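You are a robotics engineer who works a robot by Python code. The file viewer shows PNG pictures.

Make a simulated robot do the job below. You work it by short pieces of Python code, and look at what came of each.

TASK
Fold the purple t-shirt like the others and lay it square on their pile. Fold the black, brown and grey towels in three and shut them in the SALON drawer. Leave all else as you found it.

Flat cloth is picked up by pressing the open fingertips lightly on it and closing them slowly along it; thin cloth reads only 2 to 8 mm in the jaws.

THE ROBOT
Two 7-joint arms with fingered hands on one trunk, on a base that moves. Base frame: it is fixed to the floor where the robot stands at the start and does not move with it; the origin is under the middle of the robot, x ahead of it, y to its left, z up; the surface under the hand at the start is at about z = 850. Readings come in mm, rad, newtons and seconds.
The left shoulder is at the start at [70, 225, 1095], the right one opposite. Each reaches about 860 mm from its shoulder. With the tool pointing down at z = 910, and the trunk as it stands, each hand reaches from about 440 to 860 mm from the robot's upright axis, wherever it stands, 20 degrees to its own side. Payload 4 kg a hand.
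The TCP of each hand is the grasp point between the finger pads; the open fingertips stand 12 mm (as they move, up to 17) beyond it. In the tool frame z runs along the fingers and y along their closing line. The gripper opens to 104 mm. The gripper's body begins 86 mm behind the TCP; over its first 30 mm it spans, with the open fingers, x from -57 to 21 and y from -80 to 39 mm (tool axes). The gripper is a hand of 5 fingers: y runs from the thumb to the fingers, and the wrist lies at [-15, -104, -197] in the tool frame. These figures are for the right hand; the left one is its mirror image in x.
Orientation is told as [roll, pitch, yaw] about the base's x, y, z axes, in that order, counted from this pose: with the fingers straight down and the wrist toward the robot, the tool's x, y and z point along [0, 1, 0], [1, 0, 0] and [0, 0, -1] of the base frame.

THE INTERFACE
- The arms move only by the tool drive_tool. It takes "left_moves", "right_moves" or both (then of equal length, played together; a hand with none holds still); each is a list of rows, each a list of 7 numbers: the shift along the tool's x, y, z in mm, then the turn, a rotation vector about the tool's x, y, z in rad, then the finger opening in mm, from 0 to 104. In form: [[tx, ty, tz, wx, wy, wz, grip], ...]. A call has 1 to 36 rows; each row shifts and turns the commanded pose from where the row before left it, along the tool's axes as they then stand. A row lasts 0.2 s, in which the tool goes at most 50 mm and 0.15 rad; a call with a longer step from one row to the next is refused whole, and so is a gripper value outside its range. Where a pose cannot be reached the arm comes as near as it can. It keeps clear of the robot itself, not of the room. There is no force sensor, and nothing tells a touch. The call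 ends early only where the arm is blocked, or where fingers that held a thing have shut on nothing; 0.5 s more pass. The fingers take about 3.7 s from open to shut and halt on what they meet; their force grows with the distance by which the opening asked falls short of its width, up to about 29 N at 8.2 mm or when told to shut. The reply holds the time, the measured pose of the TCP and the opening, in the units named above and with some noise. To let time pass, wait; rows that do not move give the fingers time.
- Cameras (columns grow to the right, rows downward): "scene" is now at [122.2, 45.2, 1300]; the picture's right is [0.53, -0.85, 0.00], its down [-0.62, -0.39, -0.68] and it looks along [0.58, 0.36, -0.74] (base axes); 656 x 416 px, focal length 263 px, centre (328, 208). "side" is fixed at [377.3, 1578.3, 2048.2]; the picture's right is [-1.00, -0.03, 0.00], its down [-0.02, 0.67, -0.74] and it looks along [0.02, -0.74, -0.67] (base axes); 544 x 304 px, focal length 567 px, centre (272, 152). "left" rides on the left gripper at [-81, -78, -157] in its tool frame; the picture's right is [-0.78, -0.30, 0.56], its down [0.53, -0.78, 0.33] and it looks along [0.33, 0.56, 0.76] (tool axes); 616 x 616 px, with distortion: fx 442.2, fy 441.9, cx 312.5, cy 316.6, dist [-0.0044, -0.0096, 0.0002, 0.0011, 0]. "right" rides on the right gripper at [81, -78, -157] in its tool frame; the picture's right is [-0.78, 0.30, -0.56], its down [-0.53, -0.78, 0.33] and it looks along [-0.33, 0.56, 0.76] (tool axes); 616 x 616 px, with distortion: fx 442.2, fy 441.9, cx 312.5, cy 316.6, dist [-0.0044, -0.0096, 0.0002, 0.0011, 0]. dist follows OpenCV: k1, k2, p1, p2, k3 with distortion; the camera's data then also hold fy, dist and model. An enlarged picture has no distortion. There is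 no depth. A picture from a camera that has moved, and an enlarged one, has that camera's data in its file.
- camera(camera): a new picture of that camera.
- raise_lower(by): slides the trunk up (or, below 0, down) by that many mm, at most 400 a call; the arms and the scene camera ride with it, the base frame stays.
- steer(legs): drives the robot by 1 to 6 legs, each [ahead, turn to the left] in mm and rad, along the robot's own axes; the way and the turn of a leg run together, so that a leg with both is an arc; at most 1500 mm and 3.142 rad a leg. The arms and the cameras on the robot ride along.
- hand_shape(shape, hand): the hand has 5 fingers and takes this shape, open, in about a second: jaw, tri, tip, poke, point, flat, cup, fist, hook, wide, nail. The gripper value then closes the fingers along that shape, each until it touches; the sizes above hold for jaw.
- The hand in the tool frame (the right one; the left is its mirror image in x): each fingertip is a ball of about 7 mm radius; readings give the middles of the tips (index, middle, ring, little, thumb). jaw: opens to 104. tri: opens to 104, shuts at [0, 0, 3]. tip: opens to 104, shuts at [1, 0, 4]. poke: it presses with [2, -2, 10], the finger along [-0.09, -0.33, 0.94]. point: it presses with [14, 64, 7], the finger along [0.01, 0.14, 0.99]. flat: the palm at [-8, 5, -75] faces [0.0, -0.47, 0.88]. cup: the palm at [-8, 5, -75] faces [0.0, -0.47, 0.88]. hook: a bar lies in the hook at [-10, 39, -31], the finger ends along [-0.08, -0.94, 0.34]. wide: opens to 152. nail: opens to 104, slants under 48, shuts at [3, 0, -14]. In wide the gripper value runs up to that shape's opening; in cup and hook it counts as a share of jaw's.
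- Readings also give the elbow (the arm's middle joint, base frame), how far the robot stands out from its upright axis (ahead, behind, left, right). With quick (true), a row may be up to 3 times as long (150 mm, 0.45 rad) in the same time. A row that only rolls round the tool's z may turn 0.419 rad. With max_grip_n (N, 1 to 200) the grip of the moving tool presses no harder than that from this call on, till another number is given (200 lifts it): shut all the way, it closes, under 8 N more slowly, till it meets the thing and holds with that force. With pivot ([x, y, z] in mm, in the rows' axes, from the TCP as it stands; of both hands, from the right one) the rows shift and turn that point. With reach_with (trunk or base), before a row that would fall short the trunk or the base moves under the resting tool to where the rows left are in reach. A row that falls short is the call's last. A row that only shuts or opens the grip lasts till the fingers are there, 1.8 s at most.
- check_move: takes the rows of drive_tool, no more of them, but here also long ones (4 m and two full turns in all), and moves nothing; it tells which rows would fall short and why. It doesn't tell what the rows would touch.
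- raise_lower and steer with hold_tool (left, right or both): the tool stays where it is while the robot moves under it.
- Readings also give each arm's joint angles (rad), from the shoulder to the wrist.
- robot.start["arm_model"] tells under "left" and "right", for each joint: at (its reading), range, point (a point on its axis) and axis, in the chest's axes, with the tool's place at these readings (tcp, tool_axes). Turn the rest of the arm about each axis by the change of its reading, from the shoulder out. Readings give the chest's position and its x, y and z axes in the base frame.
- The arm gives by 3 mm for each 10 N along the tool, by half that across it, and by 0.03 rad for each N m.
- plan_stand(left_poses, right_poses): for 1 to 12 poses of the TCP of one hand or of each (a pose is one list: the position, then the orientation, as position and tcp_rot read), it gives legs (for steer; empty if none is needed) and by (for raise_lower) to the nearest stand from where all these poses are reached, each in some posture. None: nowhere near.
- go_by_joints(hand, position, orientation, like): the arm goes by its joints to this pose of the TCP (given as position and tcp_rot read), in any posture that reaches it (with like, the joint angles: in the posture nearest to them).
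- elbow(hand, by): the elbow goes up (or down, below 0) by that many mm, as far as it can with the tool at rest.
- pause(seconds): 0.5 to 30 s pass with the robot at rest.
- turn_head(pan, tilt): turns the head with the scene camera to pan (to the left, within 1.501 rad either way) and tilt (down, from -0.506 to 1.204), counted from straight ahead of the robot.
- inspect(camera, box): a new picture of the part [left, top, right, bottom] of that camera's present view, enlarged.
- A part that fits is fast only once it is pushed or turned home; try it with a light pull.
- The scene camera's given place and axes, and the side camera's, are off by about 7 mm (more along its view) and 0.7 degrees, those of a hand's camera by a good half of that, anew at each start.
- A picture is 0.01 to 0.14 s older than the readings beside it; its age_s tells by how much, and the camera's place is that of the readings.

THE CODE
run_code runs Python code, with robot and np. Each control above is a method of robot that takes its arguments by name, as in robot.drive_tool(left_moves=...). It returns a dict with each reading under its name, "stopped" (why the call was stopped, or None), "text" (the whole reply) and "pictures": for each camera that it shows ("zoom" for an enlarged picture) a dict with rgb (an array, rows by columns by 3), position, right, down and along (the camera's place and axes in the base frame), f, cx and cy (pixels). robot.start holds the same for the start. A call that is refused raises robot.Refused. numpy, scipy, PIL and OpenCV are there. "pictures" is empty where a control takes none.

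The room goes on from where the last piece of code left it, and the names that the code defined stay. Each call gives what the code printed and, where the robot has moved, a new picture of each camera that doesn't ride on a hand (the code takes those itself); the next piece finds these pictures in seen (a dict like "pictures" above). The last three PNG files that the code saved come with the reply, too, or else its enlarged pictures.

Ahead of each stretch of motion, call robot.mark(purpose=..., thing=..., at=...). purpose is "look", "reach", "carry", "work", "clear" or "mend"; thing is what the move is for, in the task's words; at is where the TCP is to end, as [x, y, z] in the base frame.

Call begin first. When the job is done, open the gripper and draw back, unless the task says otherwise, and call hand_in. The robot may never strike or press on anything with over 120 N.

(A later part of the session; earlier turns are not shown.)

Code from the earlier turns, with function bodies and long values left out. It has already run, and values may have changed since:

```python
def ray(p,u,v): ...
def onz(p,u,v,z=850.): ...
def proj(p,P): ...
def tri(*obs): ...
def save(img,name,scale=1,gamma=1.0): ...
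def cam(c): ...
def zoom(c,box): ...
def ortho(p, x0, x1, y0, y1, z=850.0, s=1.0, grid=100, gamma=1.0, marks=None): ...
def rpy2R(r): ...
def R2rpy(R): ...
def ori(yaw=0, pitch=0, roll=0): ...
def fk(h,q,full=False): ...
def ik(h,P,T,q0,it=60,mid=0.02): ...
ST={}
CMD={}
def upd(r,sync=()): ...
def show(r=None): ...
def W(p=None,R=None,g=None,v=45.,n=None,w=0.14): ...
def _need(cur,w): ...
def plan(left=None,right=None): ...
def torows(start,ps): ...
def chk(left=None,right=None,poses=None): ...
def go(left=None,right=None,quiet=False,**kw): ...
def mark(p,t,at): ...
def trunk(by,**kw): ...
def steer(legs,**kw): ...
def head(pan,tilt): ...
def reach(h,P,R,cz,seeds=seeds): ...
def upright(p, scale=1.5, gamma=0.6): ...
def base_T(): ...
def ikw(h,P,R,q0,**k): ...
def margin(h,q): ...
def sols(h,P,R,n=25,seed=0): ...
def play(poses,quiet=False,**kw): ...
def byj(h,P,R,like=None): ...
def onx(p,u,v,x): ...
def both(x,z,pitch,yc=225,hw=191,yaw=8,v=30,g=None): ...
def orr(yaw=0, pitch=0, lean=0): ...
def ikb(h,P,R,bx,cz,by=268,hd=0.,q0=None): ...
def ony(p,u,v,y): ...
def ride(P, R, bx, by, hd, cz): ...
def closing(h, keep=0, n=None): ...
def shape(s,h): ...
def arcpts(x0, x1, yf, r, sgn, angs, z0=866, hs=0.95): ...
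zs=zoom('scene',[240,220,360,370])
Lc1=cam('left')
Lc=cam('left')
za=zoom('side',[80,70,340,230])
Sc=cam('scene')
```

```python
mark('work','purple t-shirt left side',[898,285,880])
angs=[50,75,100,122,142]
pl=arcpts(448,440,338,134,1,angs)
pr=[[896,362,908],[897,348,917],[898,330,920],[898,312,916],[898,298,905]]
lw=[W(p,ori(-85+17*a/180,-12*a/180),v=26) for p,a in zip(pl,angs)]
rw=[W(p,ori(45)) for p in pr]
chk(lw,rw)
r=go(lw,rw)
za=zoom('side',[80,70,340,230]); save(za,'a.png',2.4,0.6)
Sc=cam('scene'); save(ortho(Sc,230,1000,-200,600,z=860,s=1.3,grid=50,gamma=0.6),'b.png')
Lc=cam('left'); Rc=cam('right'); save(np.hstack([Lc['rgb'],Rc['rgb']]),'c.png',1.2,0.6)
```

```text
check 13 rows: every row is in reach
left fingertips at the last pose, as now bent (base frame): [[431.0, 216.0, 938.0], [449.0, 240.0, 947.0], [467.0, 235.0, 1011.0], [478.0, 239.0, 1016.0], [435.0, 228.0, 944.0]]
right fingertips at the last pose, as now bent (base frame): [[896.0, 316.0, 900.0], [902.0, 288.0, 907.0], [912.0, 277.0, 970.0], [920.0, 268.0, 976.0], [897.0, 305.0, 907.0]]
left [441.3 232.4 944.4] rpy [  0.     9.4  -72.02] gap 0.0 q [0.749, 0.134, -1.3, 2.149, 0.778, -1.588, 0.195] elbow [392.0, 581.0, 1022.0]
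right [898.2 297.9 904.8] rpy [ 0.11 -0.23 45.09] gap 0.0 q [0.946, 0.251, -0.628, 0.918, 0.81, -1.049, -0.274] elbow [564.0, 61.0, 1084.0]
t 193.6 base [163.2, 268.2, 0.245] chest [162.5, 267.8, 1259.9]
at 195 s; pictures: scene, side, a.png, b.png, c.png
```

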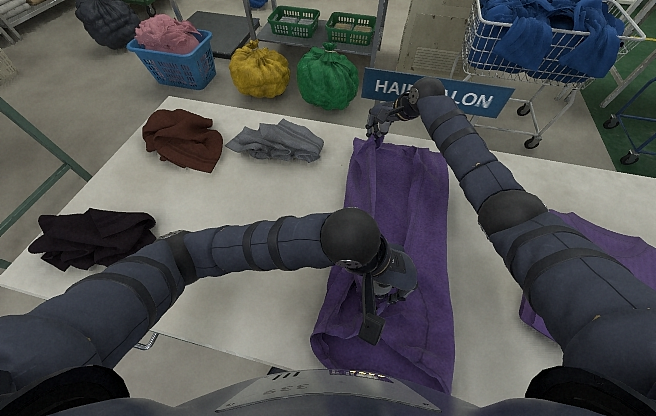

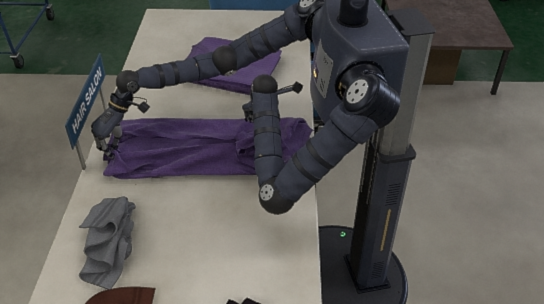

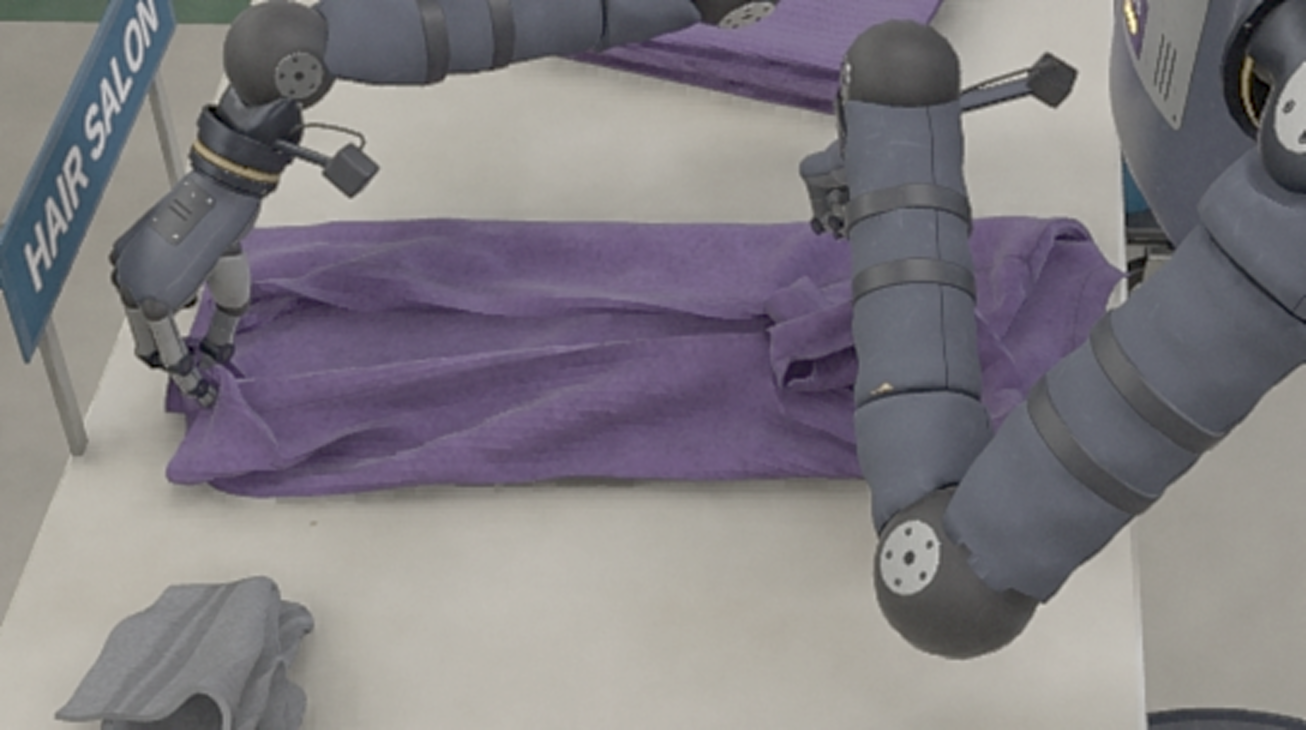

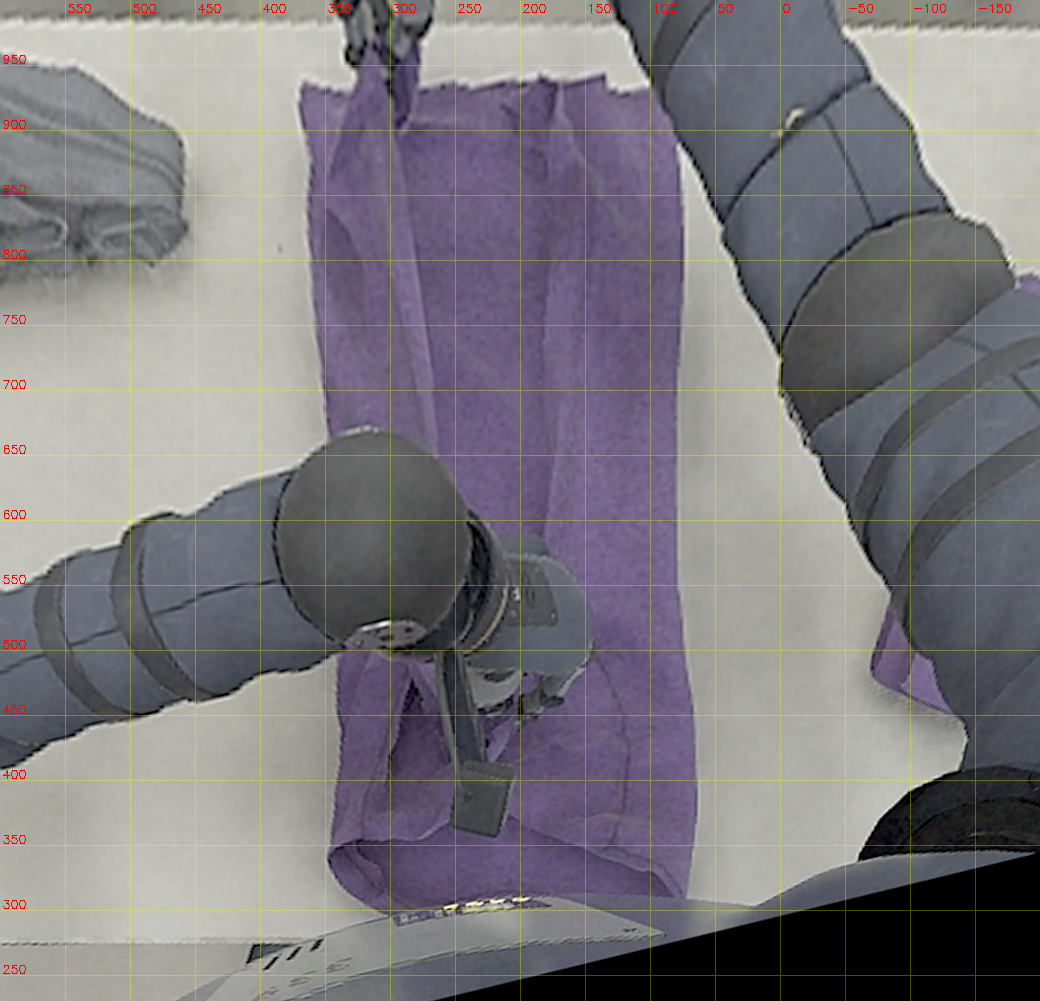

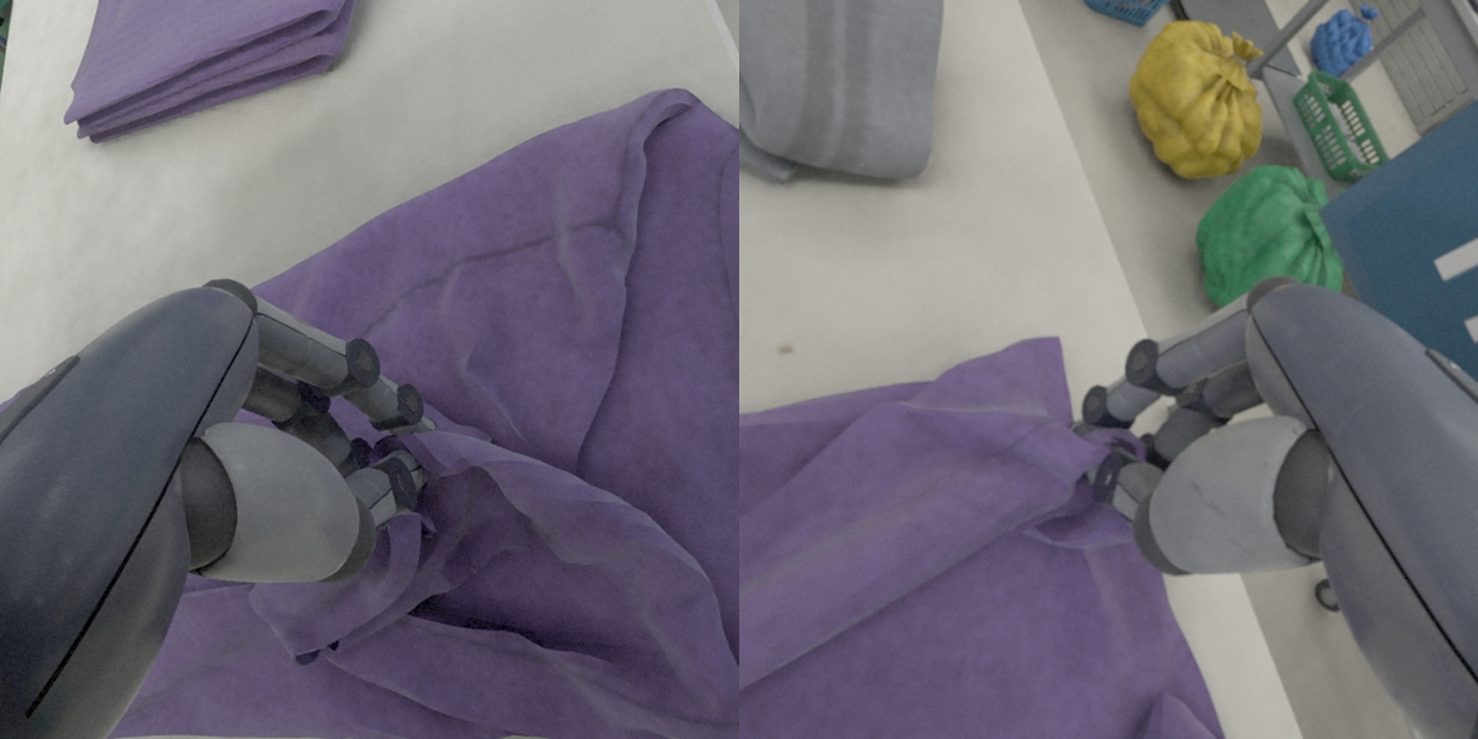

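```python
lw2=[W([438,205,915],ori(-70,-10),v=16),W([436,188,890],ori(-70,-10),v=14)]
rw2=[W([900,268,897],v=15),W([902,248,880],v=12)]
chk(lw2,rw2)
r=go(lw2,rw2)
za=zoom('side',[80,70,340,230]); save(za,'a.png',2.4,0.6)
Sc=cam('scene'); save(ortho(Sc,230,1000,-200,600,z=860,s=1.3,grid=50,gamma=0.6),'b.png')
Lc=cam('left'); Rc=cam('right'); save(np.hstack([Lc['rgb'],Rc['rgb']]),'c.png',1.2,0.6)
```

```text
check 6 rows: every row is in reach
left fingertips at the last pose, as now bent (base frame): [[425.0, 171.0, 883.0], [443.0, 195.0, 893.0], [461.0, 190.0, 956.0], [472.0, 194.0, 961.0], [429.0, 184.0, 890.0]]
right fingertips at the last pose, as now bent (base frame): [[900.0, 266.0, 875.0], [906.0, 238.0, 882.0], [916.0, 227.0, 945.0], [924.0, 218.0, 951.0], [901.0, 255.0, 882.0]]
left [435.9 187.7 890.1] rpy [  0.    10.08 -70.19] gap 0.0 q [0.672, 0.045, -1.422, 1.984, 0.627, -1.487, 0.216] elbow [380.0, 548.0, 1003.0]
right [901.9 248.  879.3] rpy [ 0.11 -0.23 45.09] gap 0.0 q [0.892, 0.325, -0.59, 0.911, 0.873, -1.018, -0.382] elbow [555.0, 34.0, 1074.0]
t 196.7 base [163.2, 268.2, 0.245] chest [162.4, 267.2, 1259.9]
at 198 s; pictures: scene, side, a.png, b.png, c.png
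```

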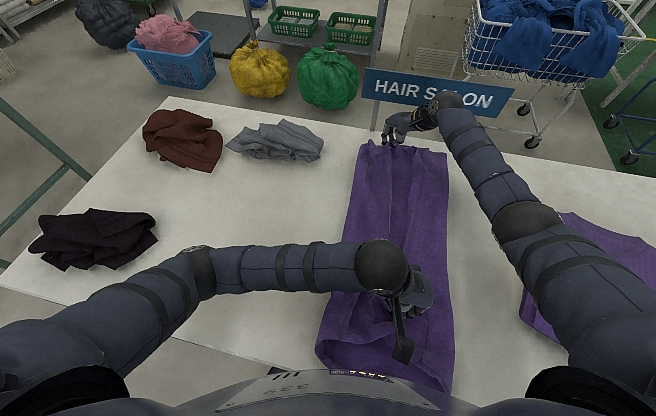

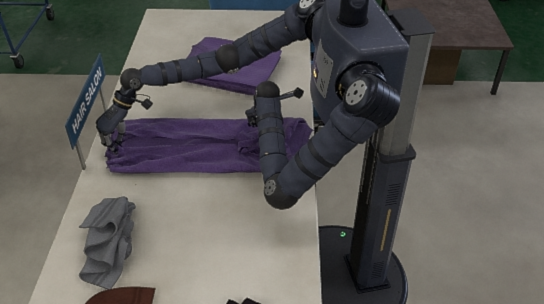

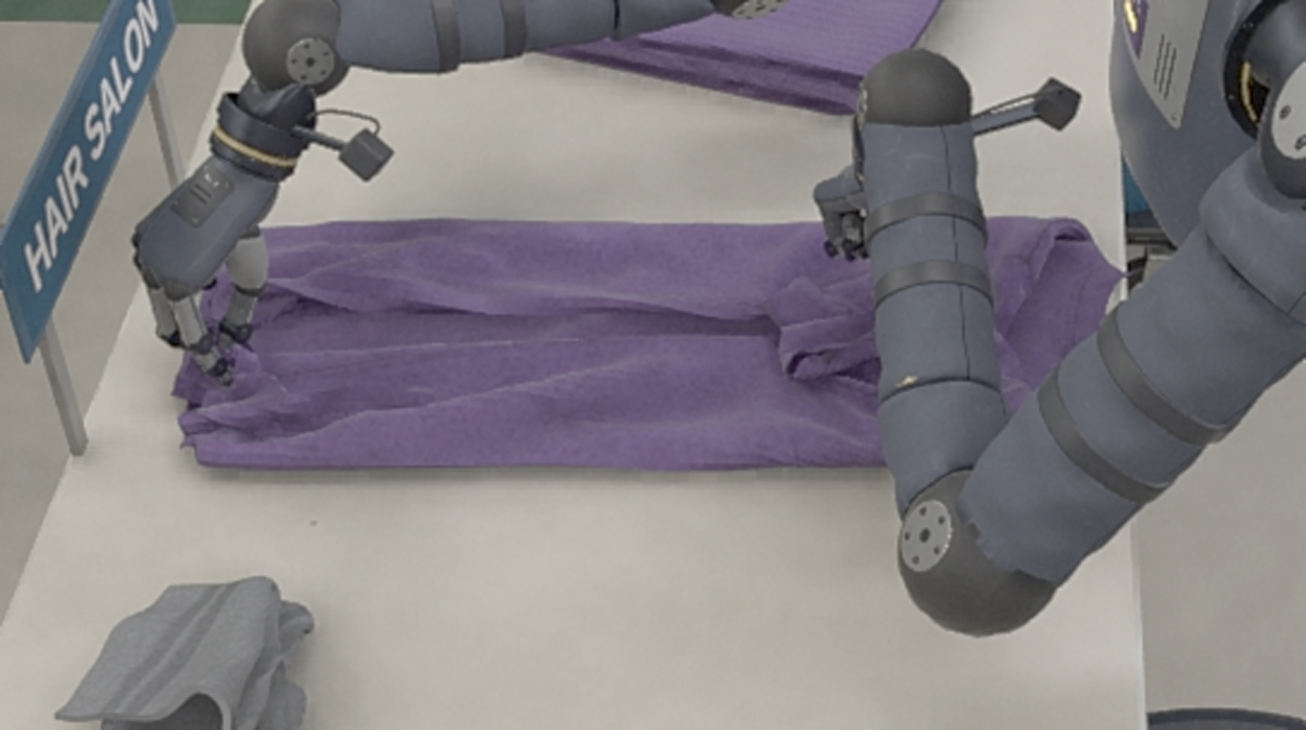

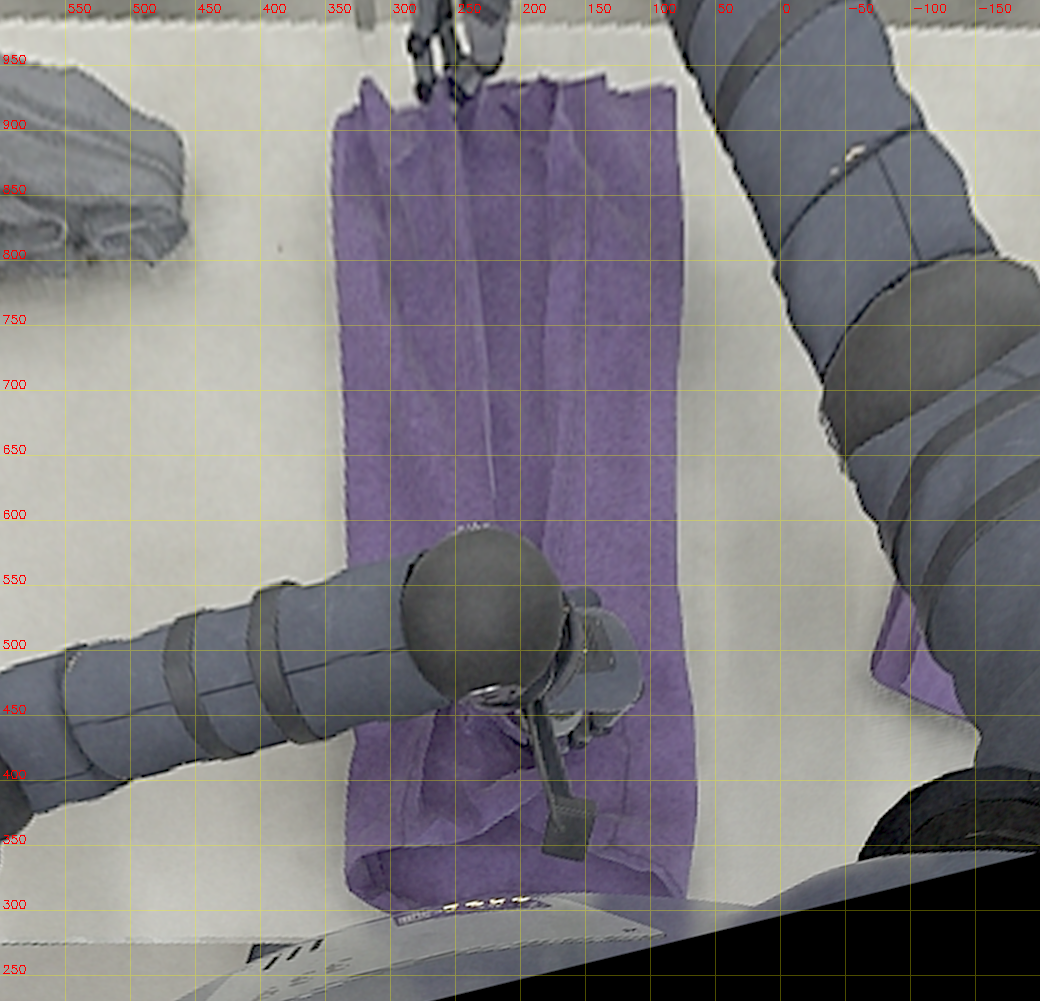

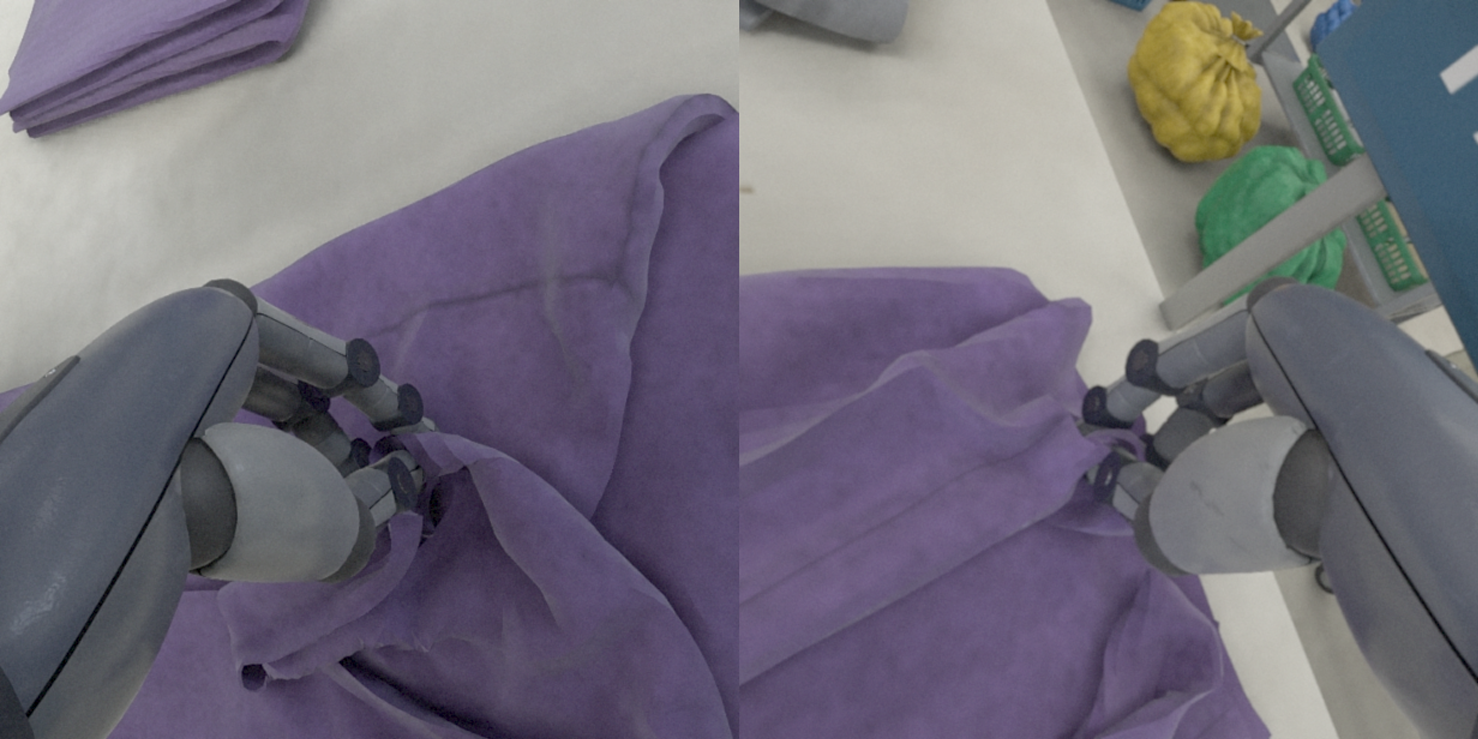

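```python
mark('clear','purple t-shirt left side',[480,230,990])
r=go([W(g=26,n=1),W([436,175,918],g=32,v=14),W([480,240,1000],ori(-55,0),g=40)],[W(g=26,n=1),W([900,238,908],g=32,v=14),W([865,215,985],ori(35),g=40)],quiet=True)
hd=-0.06
Pl,Rl=ride([850,325,975],ori(-8),163,267,hd,1260); Pr,Rr=ride([850,95,975],ori(8),163,267,hd,1260)
print(Pl,Pr)
lw=[W(Pl,Rl,g=44)]; rw=[W(Pr,Rr,g=44)]
c=chk(lw,rw)
mark('reach','purple t-shirt hem',[850,95,975])
r=go(lw,rw,quiet=True)
r=steer([[0,hd-ST['robot x, y, heading'][2]]])
Lc=cam('left'); Rc=cam('right'); Sc=cam('scene')
save(np.hstack([Lc['rgb'],Rc['rgb']]),'a.png',1.3,0.6)
za=zoom('side',[80,70,340,230]); save(za,'b.png',2.4,0.6)
save(ortho(Sc,230,1000,-200,600,z=860,s=1.3,grid=50,gamma=0.6),'c.png')
```

```text
[801.08 529.82 974.8 ] [870.14 310.44 974.8 ]
check 10 rows: every row is in reach
left fingertips at the last pose, as now bent (base frame): [[829.0, 525.0, 971.0], [826.0, 543.0, 971.0], [790.0, 553.0, 1030.0], [787.0, 563.0, 1037.0], [773.0, 525.0, 972.0]]
right fingertips at the last pose, as now bent (base frame): [[891.0, 330.0, 971.0], [898.0, 314.0, 971.0], [874.0, 285.0, 1031.0], [878.0, 275.0, 1037.0], [845.0, 299.0, 972.0]]
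left [849.8 324.3 974.8] rpy [ 0.17  0.11 -8.08] gap 43.6 q [0.937, 0.264, -0.754, 1.34, 0.431, -1.374, 0.565] elbow [519.0, 542.0, 1081.0]
right [850.1  94.6 975.1] rpy [0.11 0.   8.02] gap 42.0 q [0.932, 0.278, -0.661, 1.271, 0.517, -1.304, 0.326] elbow [479.0, -58.0, 1081.0]
t 204.5 base [161.5, 267.8, -0.067] chest [162.4, 266.3, 1259.9]
at 204 s; pictures: scene, side, a.png, b.png, c.png
```

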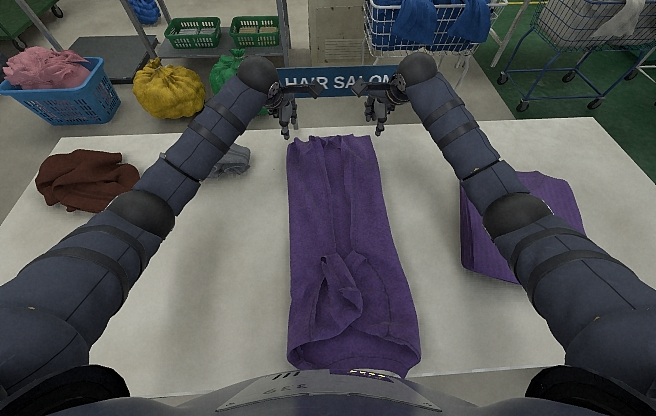

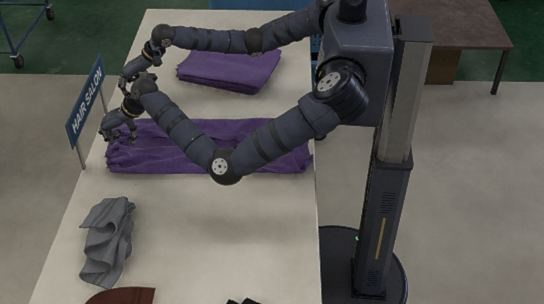

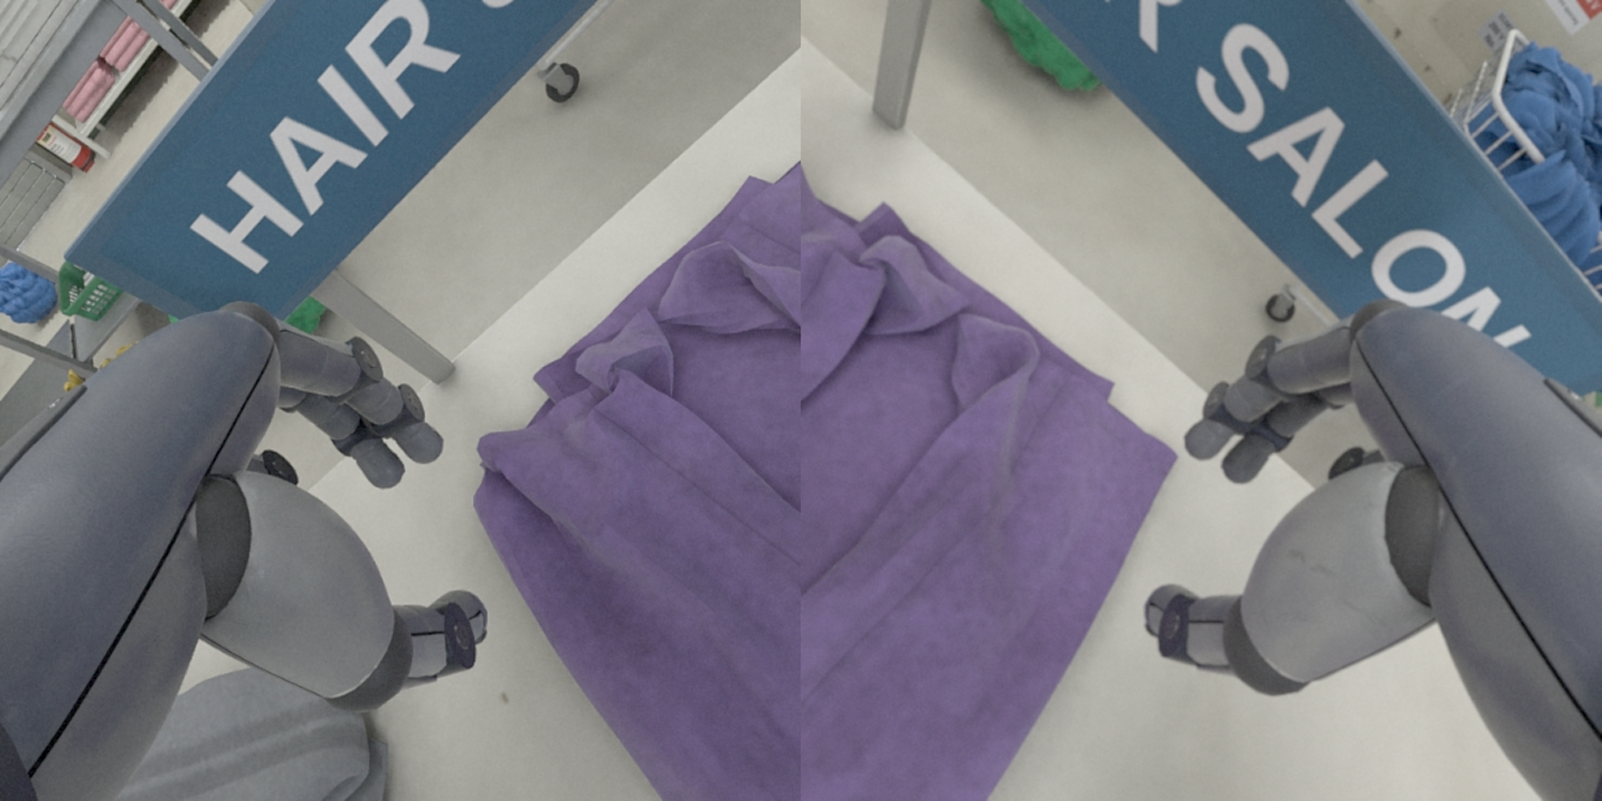

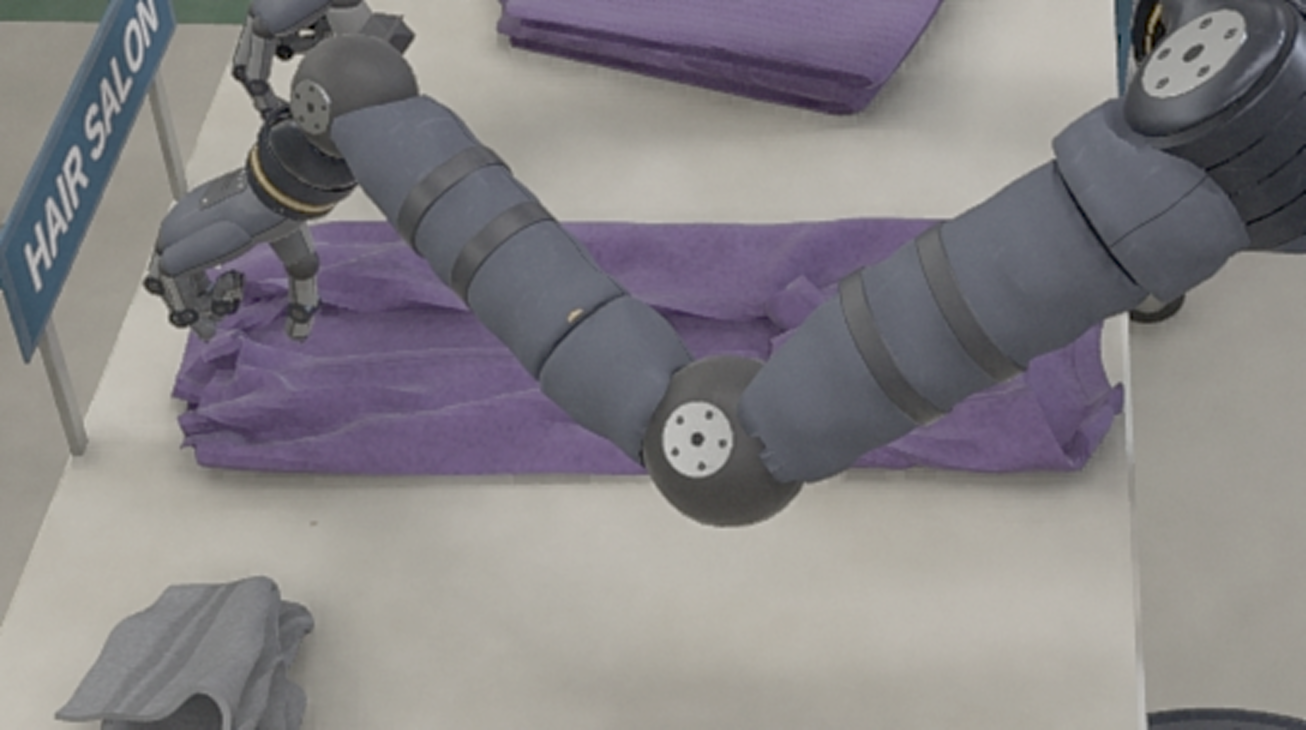

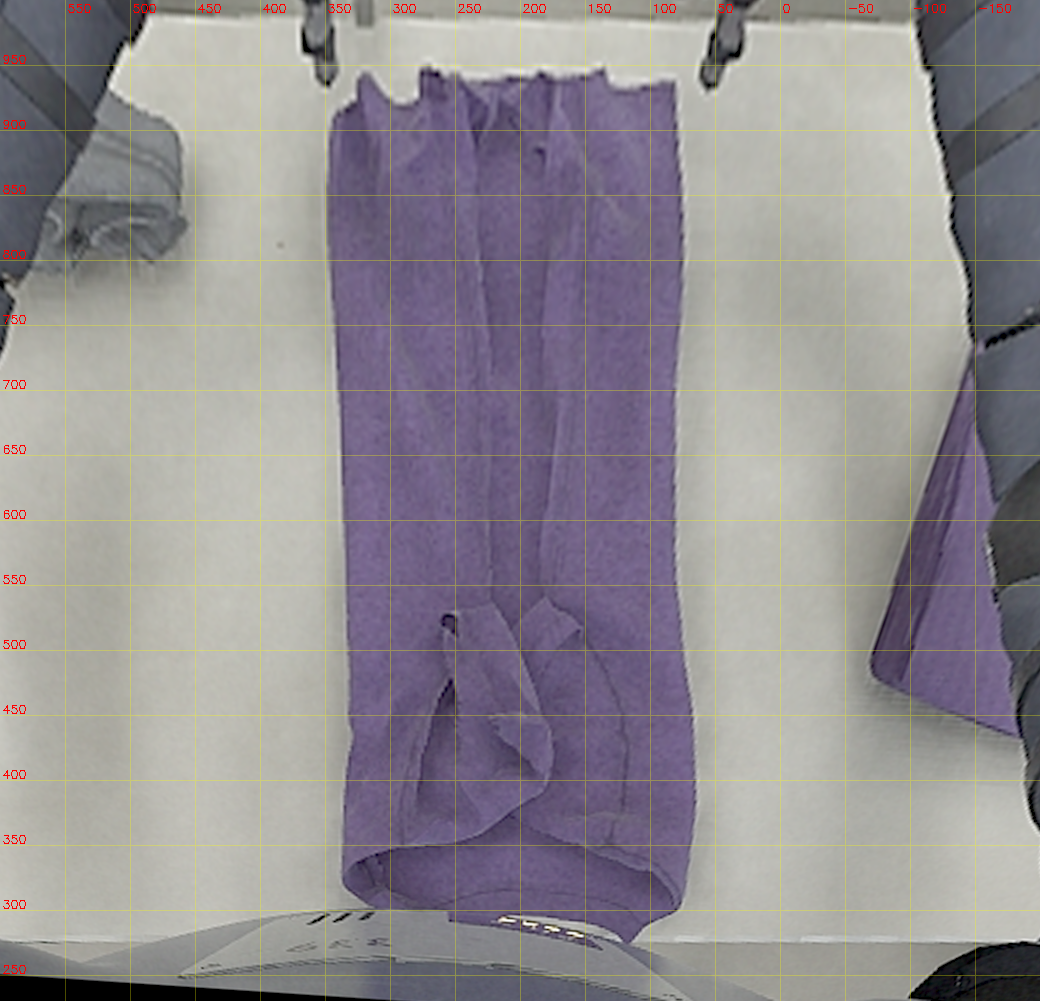

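```python
save(np.hstack([ortho(Lc,800,980,200,380,z=864,s=4,grid=25,gamma=0.6),ortho(Rc,800,980,40,220,z=864,s=4,grid=25,gamma=0.6)]),'a.png')
zs=zoom('scene',[270,240,440,390]); save(zs,'b.png',2,0.6)
```

```text
at 204 s; pictures: a.png, b.png
```

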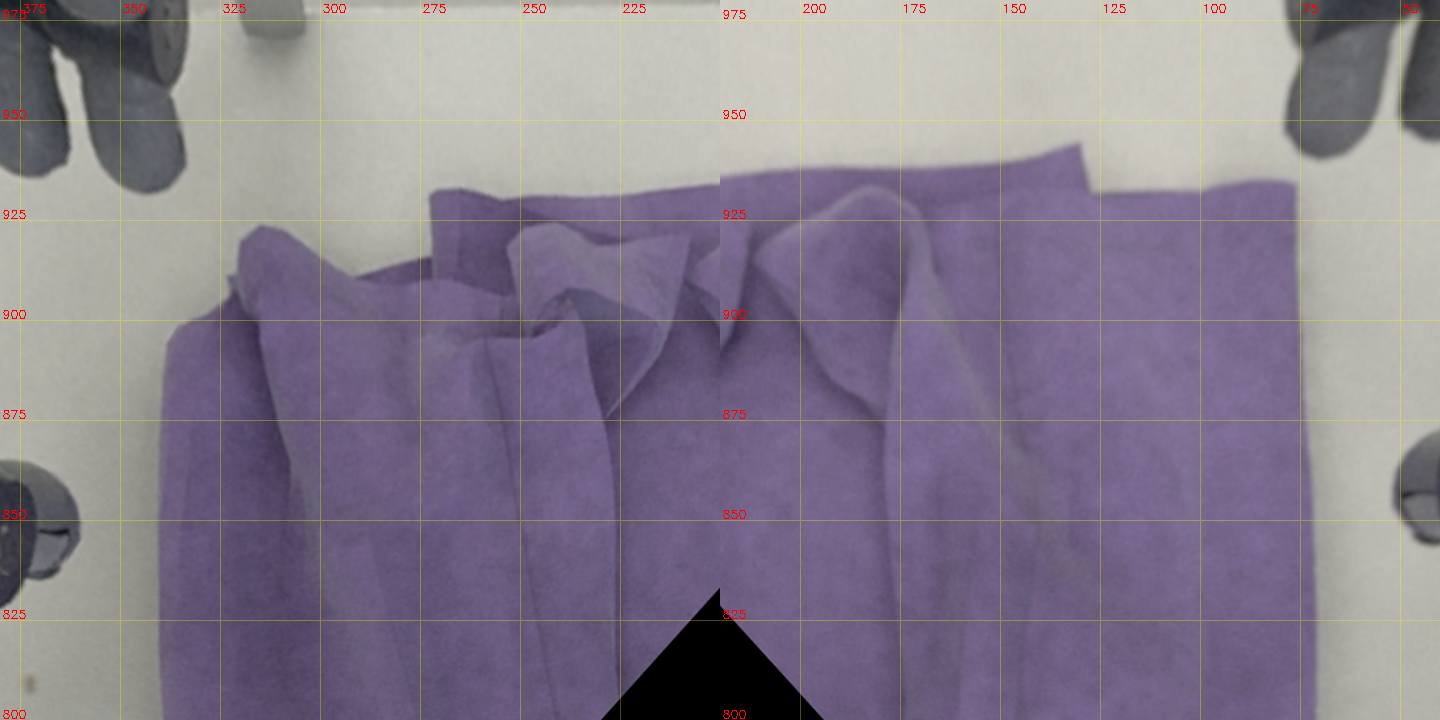

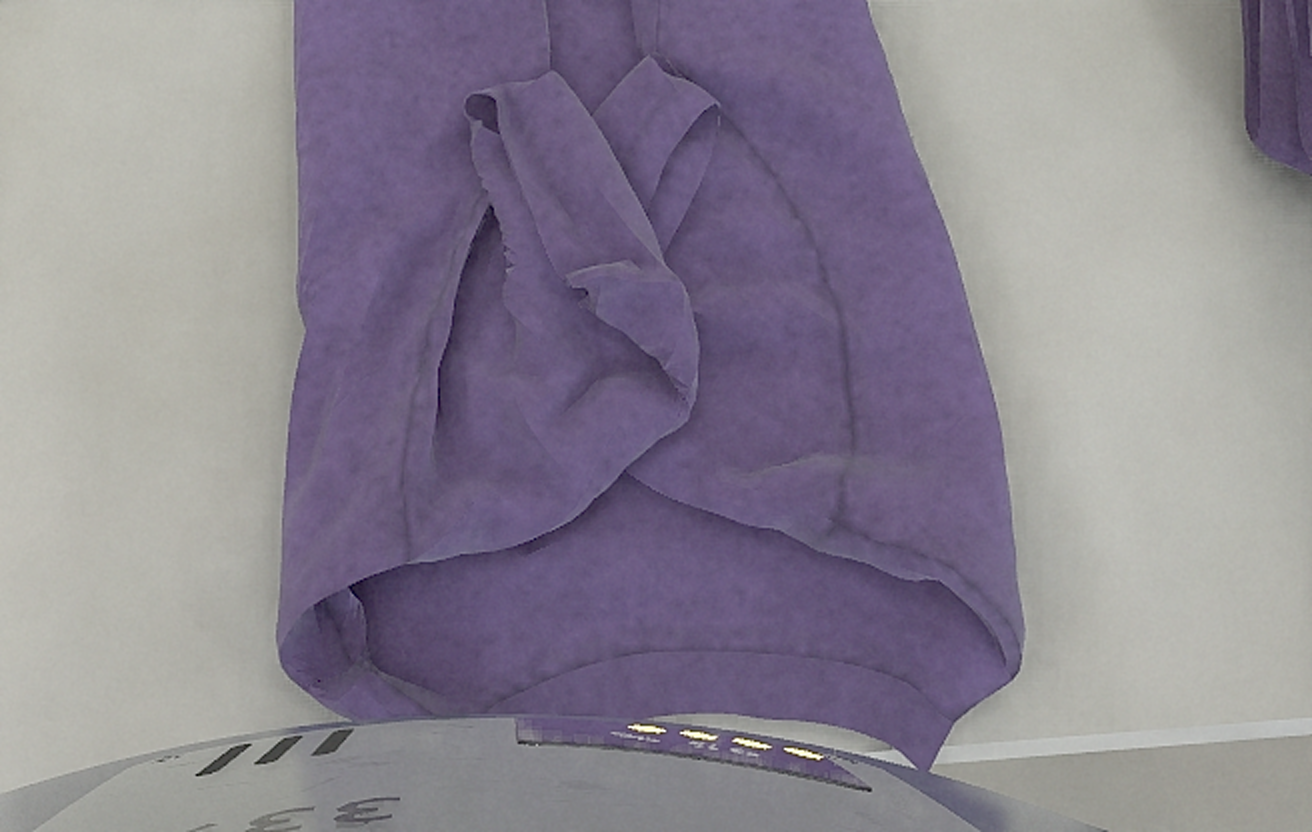

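```python
mark('reach','purple t-shirt hem',[902,105,863])
lw=[W([875,310,900],ori(-3),g=34,v=30),W([876,310,863],v=12)]
rw=[W([901,105,900],ori(3),g=34,v=30),W([902,105,863],v=12)]
chk(lw,rw)
r=go(lw,rw)
r=go(closing('left',-0.6,n=6),closing('right',-0.6,n=6))
mark('work','purple t-shirt hem',[800,105,1030])
r=go([W([862,310,905],v=14),W([835,309,970],ori(-3,10),v=25)],[W([888,105,905],v=14),W([857,105,978],ori(3,10),v=25)])
Lc=cam('left'); Rc=cam('right'); save(np.hstack([Lc['rgb'],Rc['rgb']]),'a.png',1.2,0.6)
za=zoom('side',[80,70,340,230]); save(za,'b.png',2.4,0.6)
```

```text
check 8 rows: every row is in reach
left fingertips at the last pose, as now bent (base frame): [[904.0, 300.0, 859.0], [905.0, 318.0, 859.0], [870.0, 336.0, 918.0], [870.0, 347.0, 925.0], [847.0, 312.0, 860.0]]
right fingertips at the last pose, as now bent (base frame): [[930.0, 116.0, 859.0], [931.0, 98.0, 859.0], [896.0, 81.0, 919.0], [896.0, 69.0, 925.0], [873.0, 104.0, 860.0]]
left [875.7 310.7 865.4] rpy [ 0.29 -0.11 -3.09] gap 32.9 q [0.881, 0.129, -0.794, 0.984, 0.283, -1.084, 0.639] elbow [511.0, 498.0, 1062.0]
right [901.7 106.1 864.6] rpy [0.17 0.   3.09] gap 32.2 q [0.983, 0.073, -0.688, 0.686, 0.421, -0.908, 0.297] elbow [499.0, 8.0, 1090.0]
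t 206.5 base [161.5, 267.8, -0.067] chest [161.6, 267.2, 1260.0]
left [865.5 311.7 864. ] rpy [ 0.17  0.   -3.09] gap 0.3 q [0.853, 0.15, -0.794, 1.049, 0.276, -1.112, 0.654] elbow [505.0, 506.0, 1055.0]
right [891.  105.7 864.4] rpy [0.17 0.   3.09] gap 0.9 q [0.939, 0.106, -0.689, 0.789, 0.405, -0.951, 0.326] elbow [490.0, -2.0, 1078.0]
t 209.0 base [161.5, 267.8, -0.067] chest [161.6, 267.1, 1259.9]
NOTE: ['stopped in row 8 (left hand): the held thing left the tool; the commanded pose is now the measured one']
STOPPED: stopped in row 8 (left hand): the held thing left the tool; the commanded pose is now the measured one
left [838.6 310.  960.7] rpy [ 0.   -8.82 -2.98] gap 0.0 q [0.824, 0.269, -0.792, 1.485, 0.204, -1.321, 0.764] elbow [497.0, 545.0, 1052.0]
right [861.4 105.8 968.2] rpy [-0.29 -8.42  3.09] gap 0.0 q [0.859, 0.269, -0.675, 1.344, 0.34, -1.192, 0.48] elbow [465.0, -54.0, 1062.0]
t 211.2 base [161.5, 267.8, -0.067] chest [163.2, 267.1, 1259.9]
at 211 s; pictures: scene, side, a.png, b.png
```

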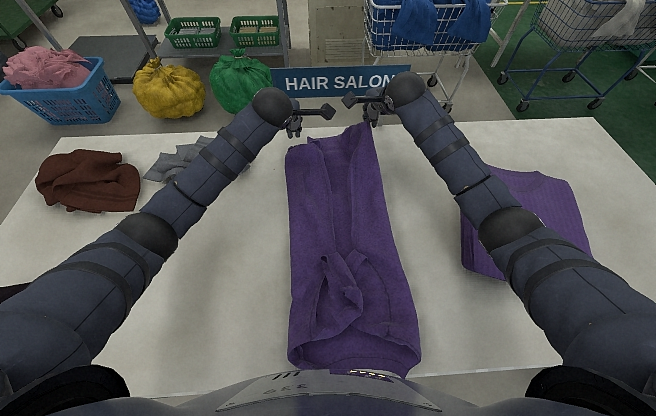

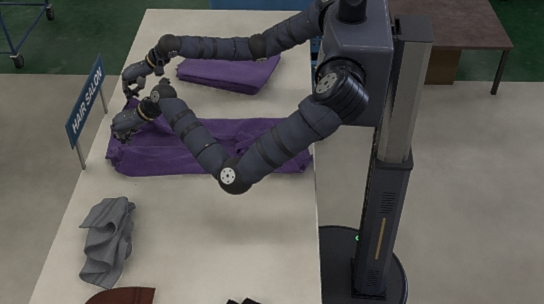

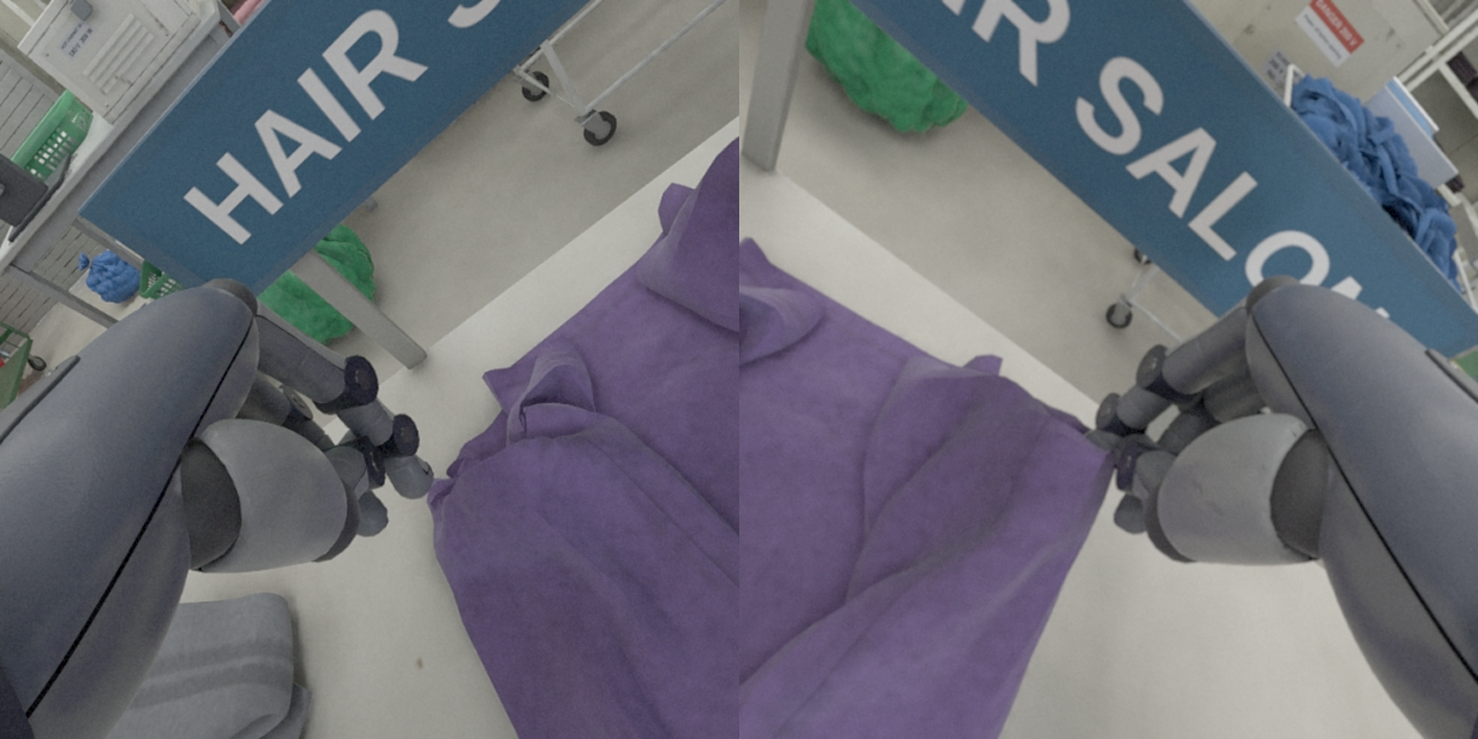

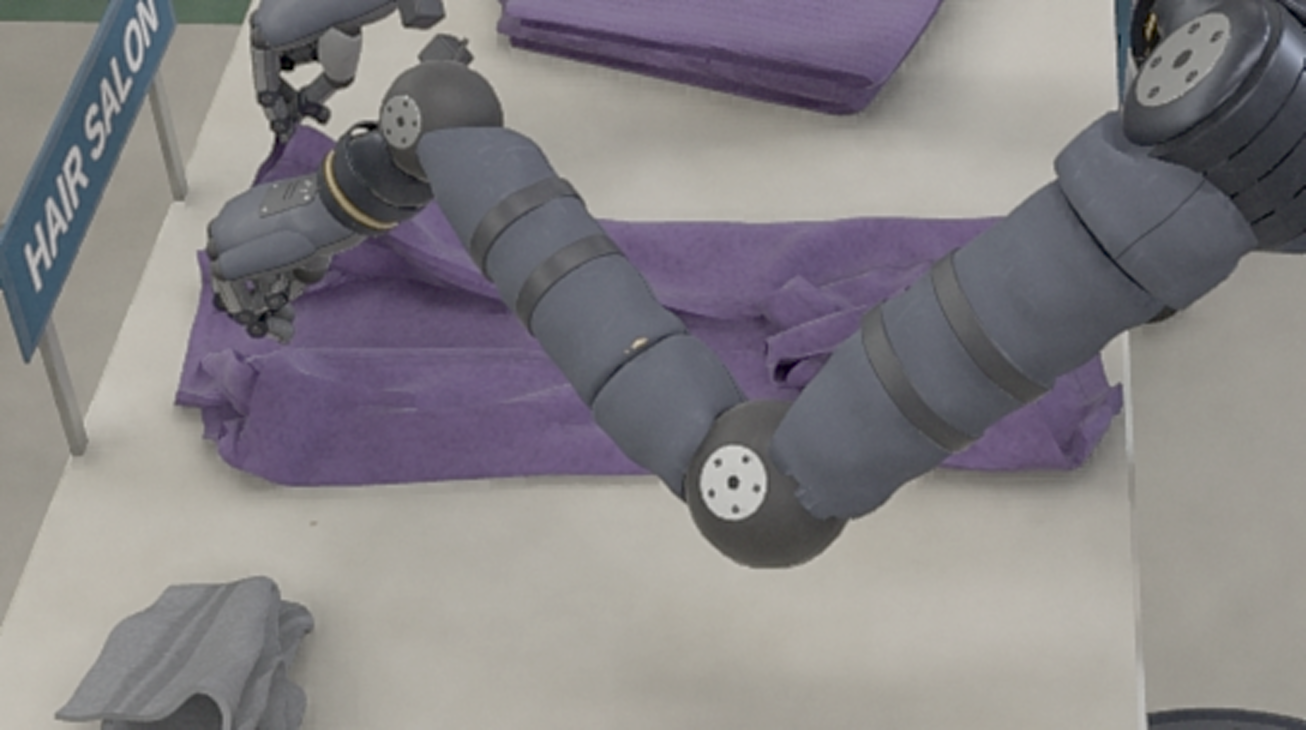

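```python
CMD['left'][2]=0; CMD['right'][2]=0
mark('mend','purple t-shirt hem',[900,105,870])
r=go([W([845,312,960],ori(-3,5),g=20),W([850,315,955],ori(-3,0),g=40)],[W([888,105,915],ori(3,0),v=20),W([903,105,872],v=15)],quiet=True)
r=go(None,[W(g=30,n=1),W([906,105,900],g=40,v=15),W([870,100,955],g=50)],quiet=True)
shape('jaw','left'); shape('jaw','right')
Lc=cam('left'); Rc=cam('right')
save(np.hstack([ortho(Lc,800,980,200,380,z=864,s=4,grid=25,gamma=0.6),ortho(Rc,800,980,40,220,z=864,s=4,grid=25,gamma=0.6)]),'a.png')
save(np.hstack([Lc['rgb'],Rc['rgb']]),'b.png',1.2,0.6)
zs=zoom('scene',[270,110,400,200]); save(zs,'c.png',2,0.6)
```

```text
left jaw 98.0 [[-5.7, 56.0, 4.2], [10.4, 58.3, 4.5], [28.4, 51.3, 1.5], [41.5, 47.9, -14.6], [0.1, -59.4, 2.2]]
right jaw 94.3 [[5.9, 58.7, 2.6], [-10.8, 58.3, 3.3], [-26.9, 50.2, 2.0], [-44.1, 48.2, -15.0], [0.1, -58.2, 1.3]]
at 221 s; pictures: scene, side, a.png, b.png, c.png
```

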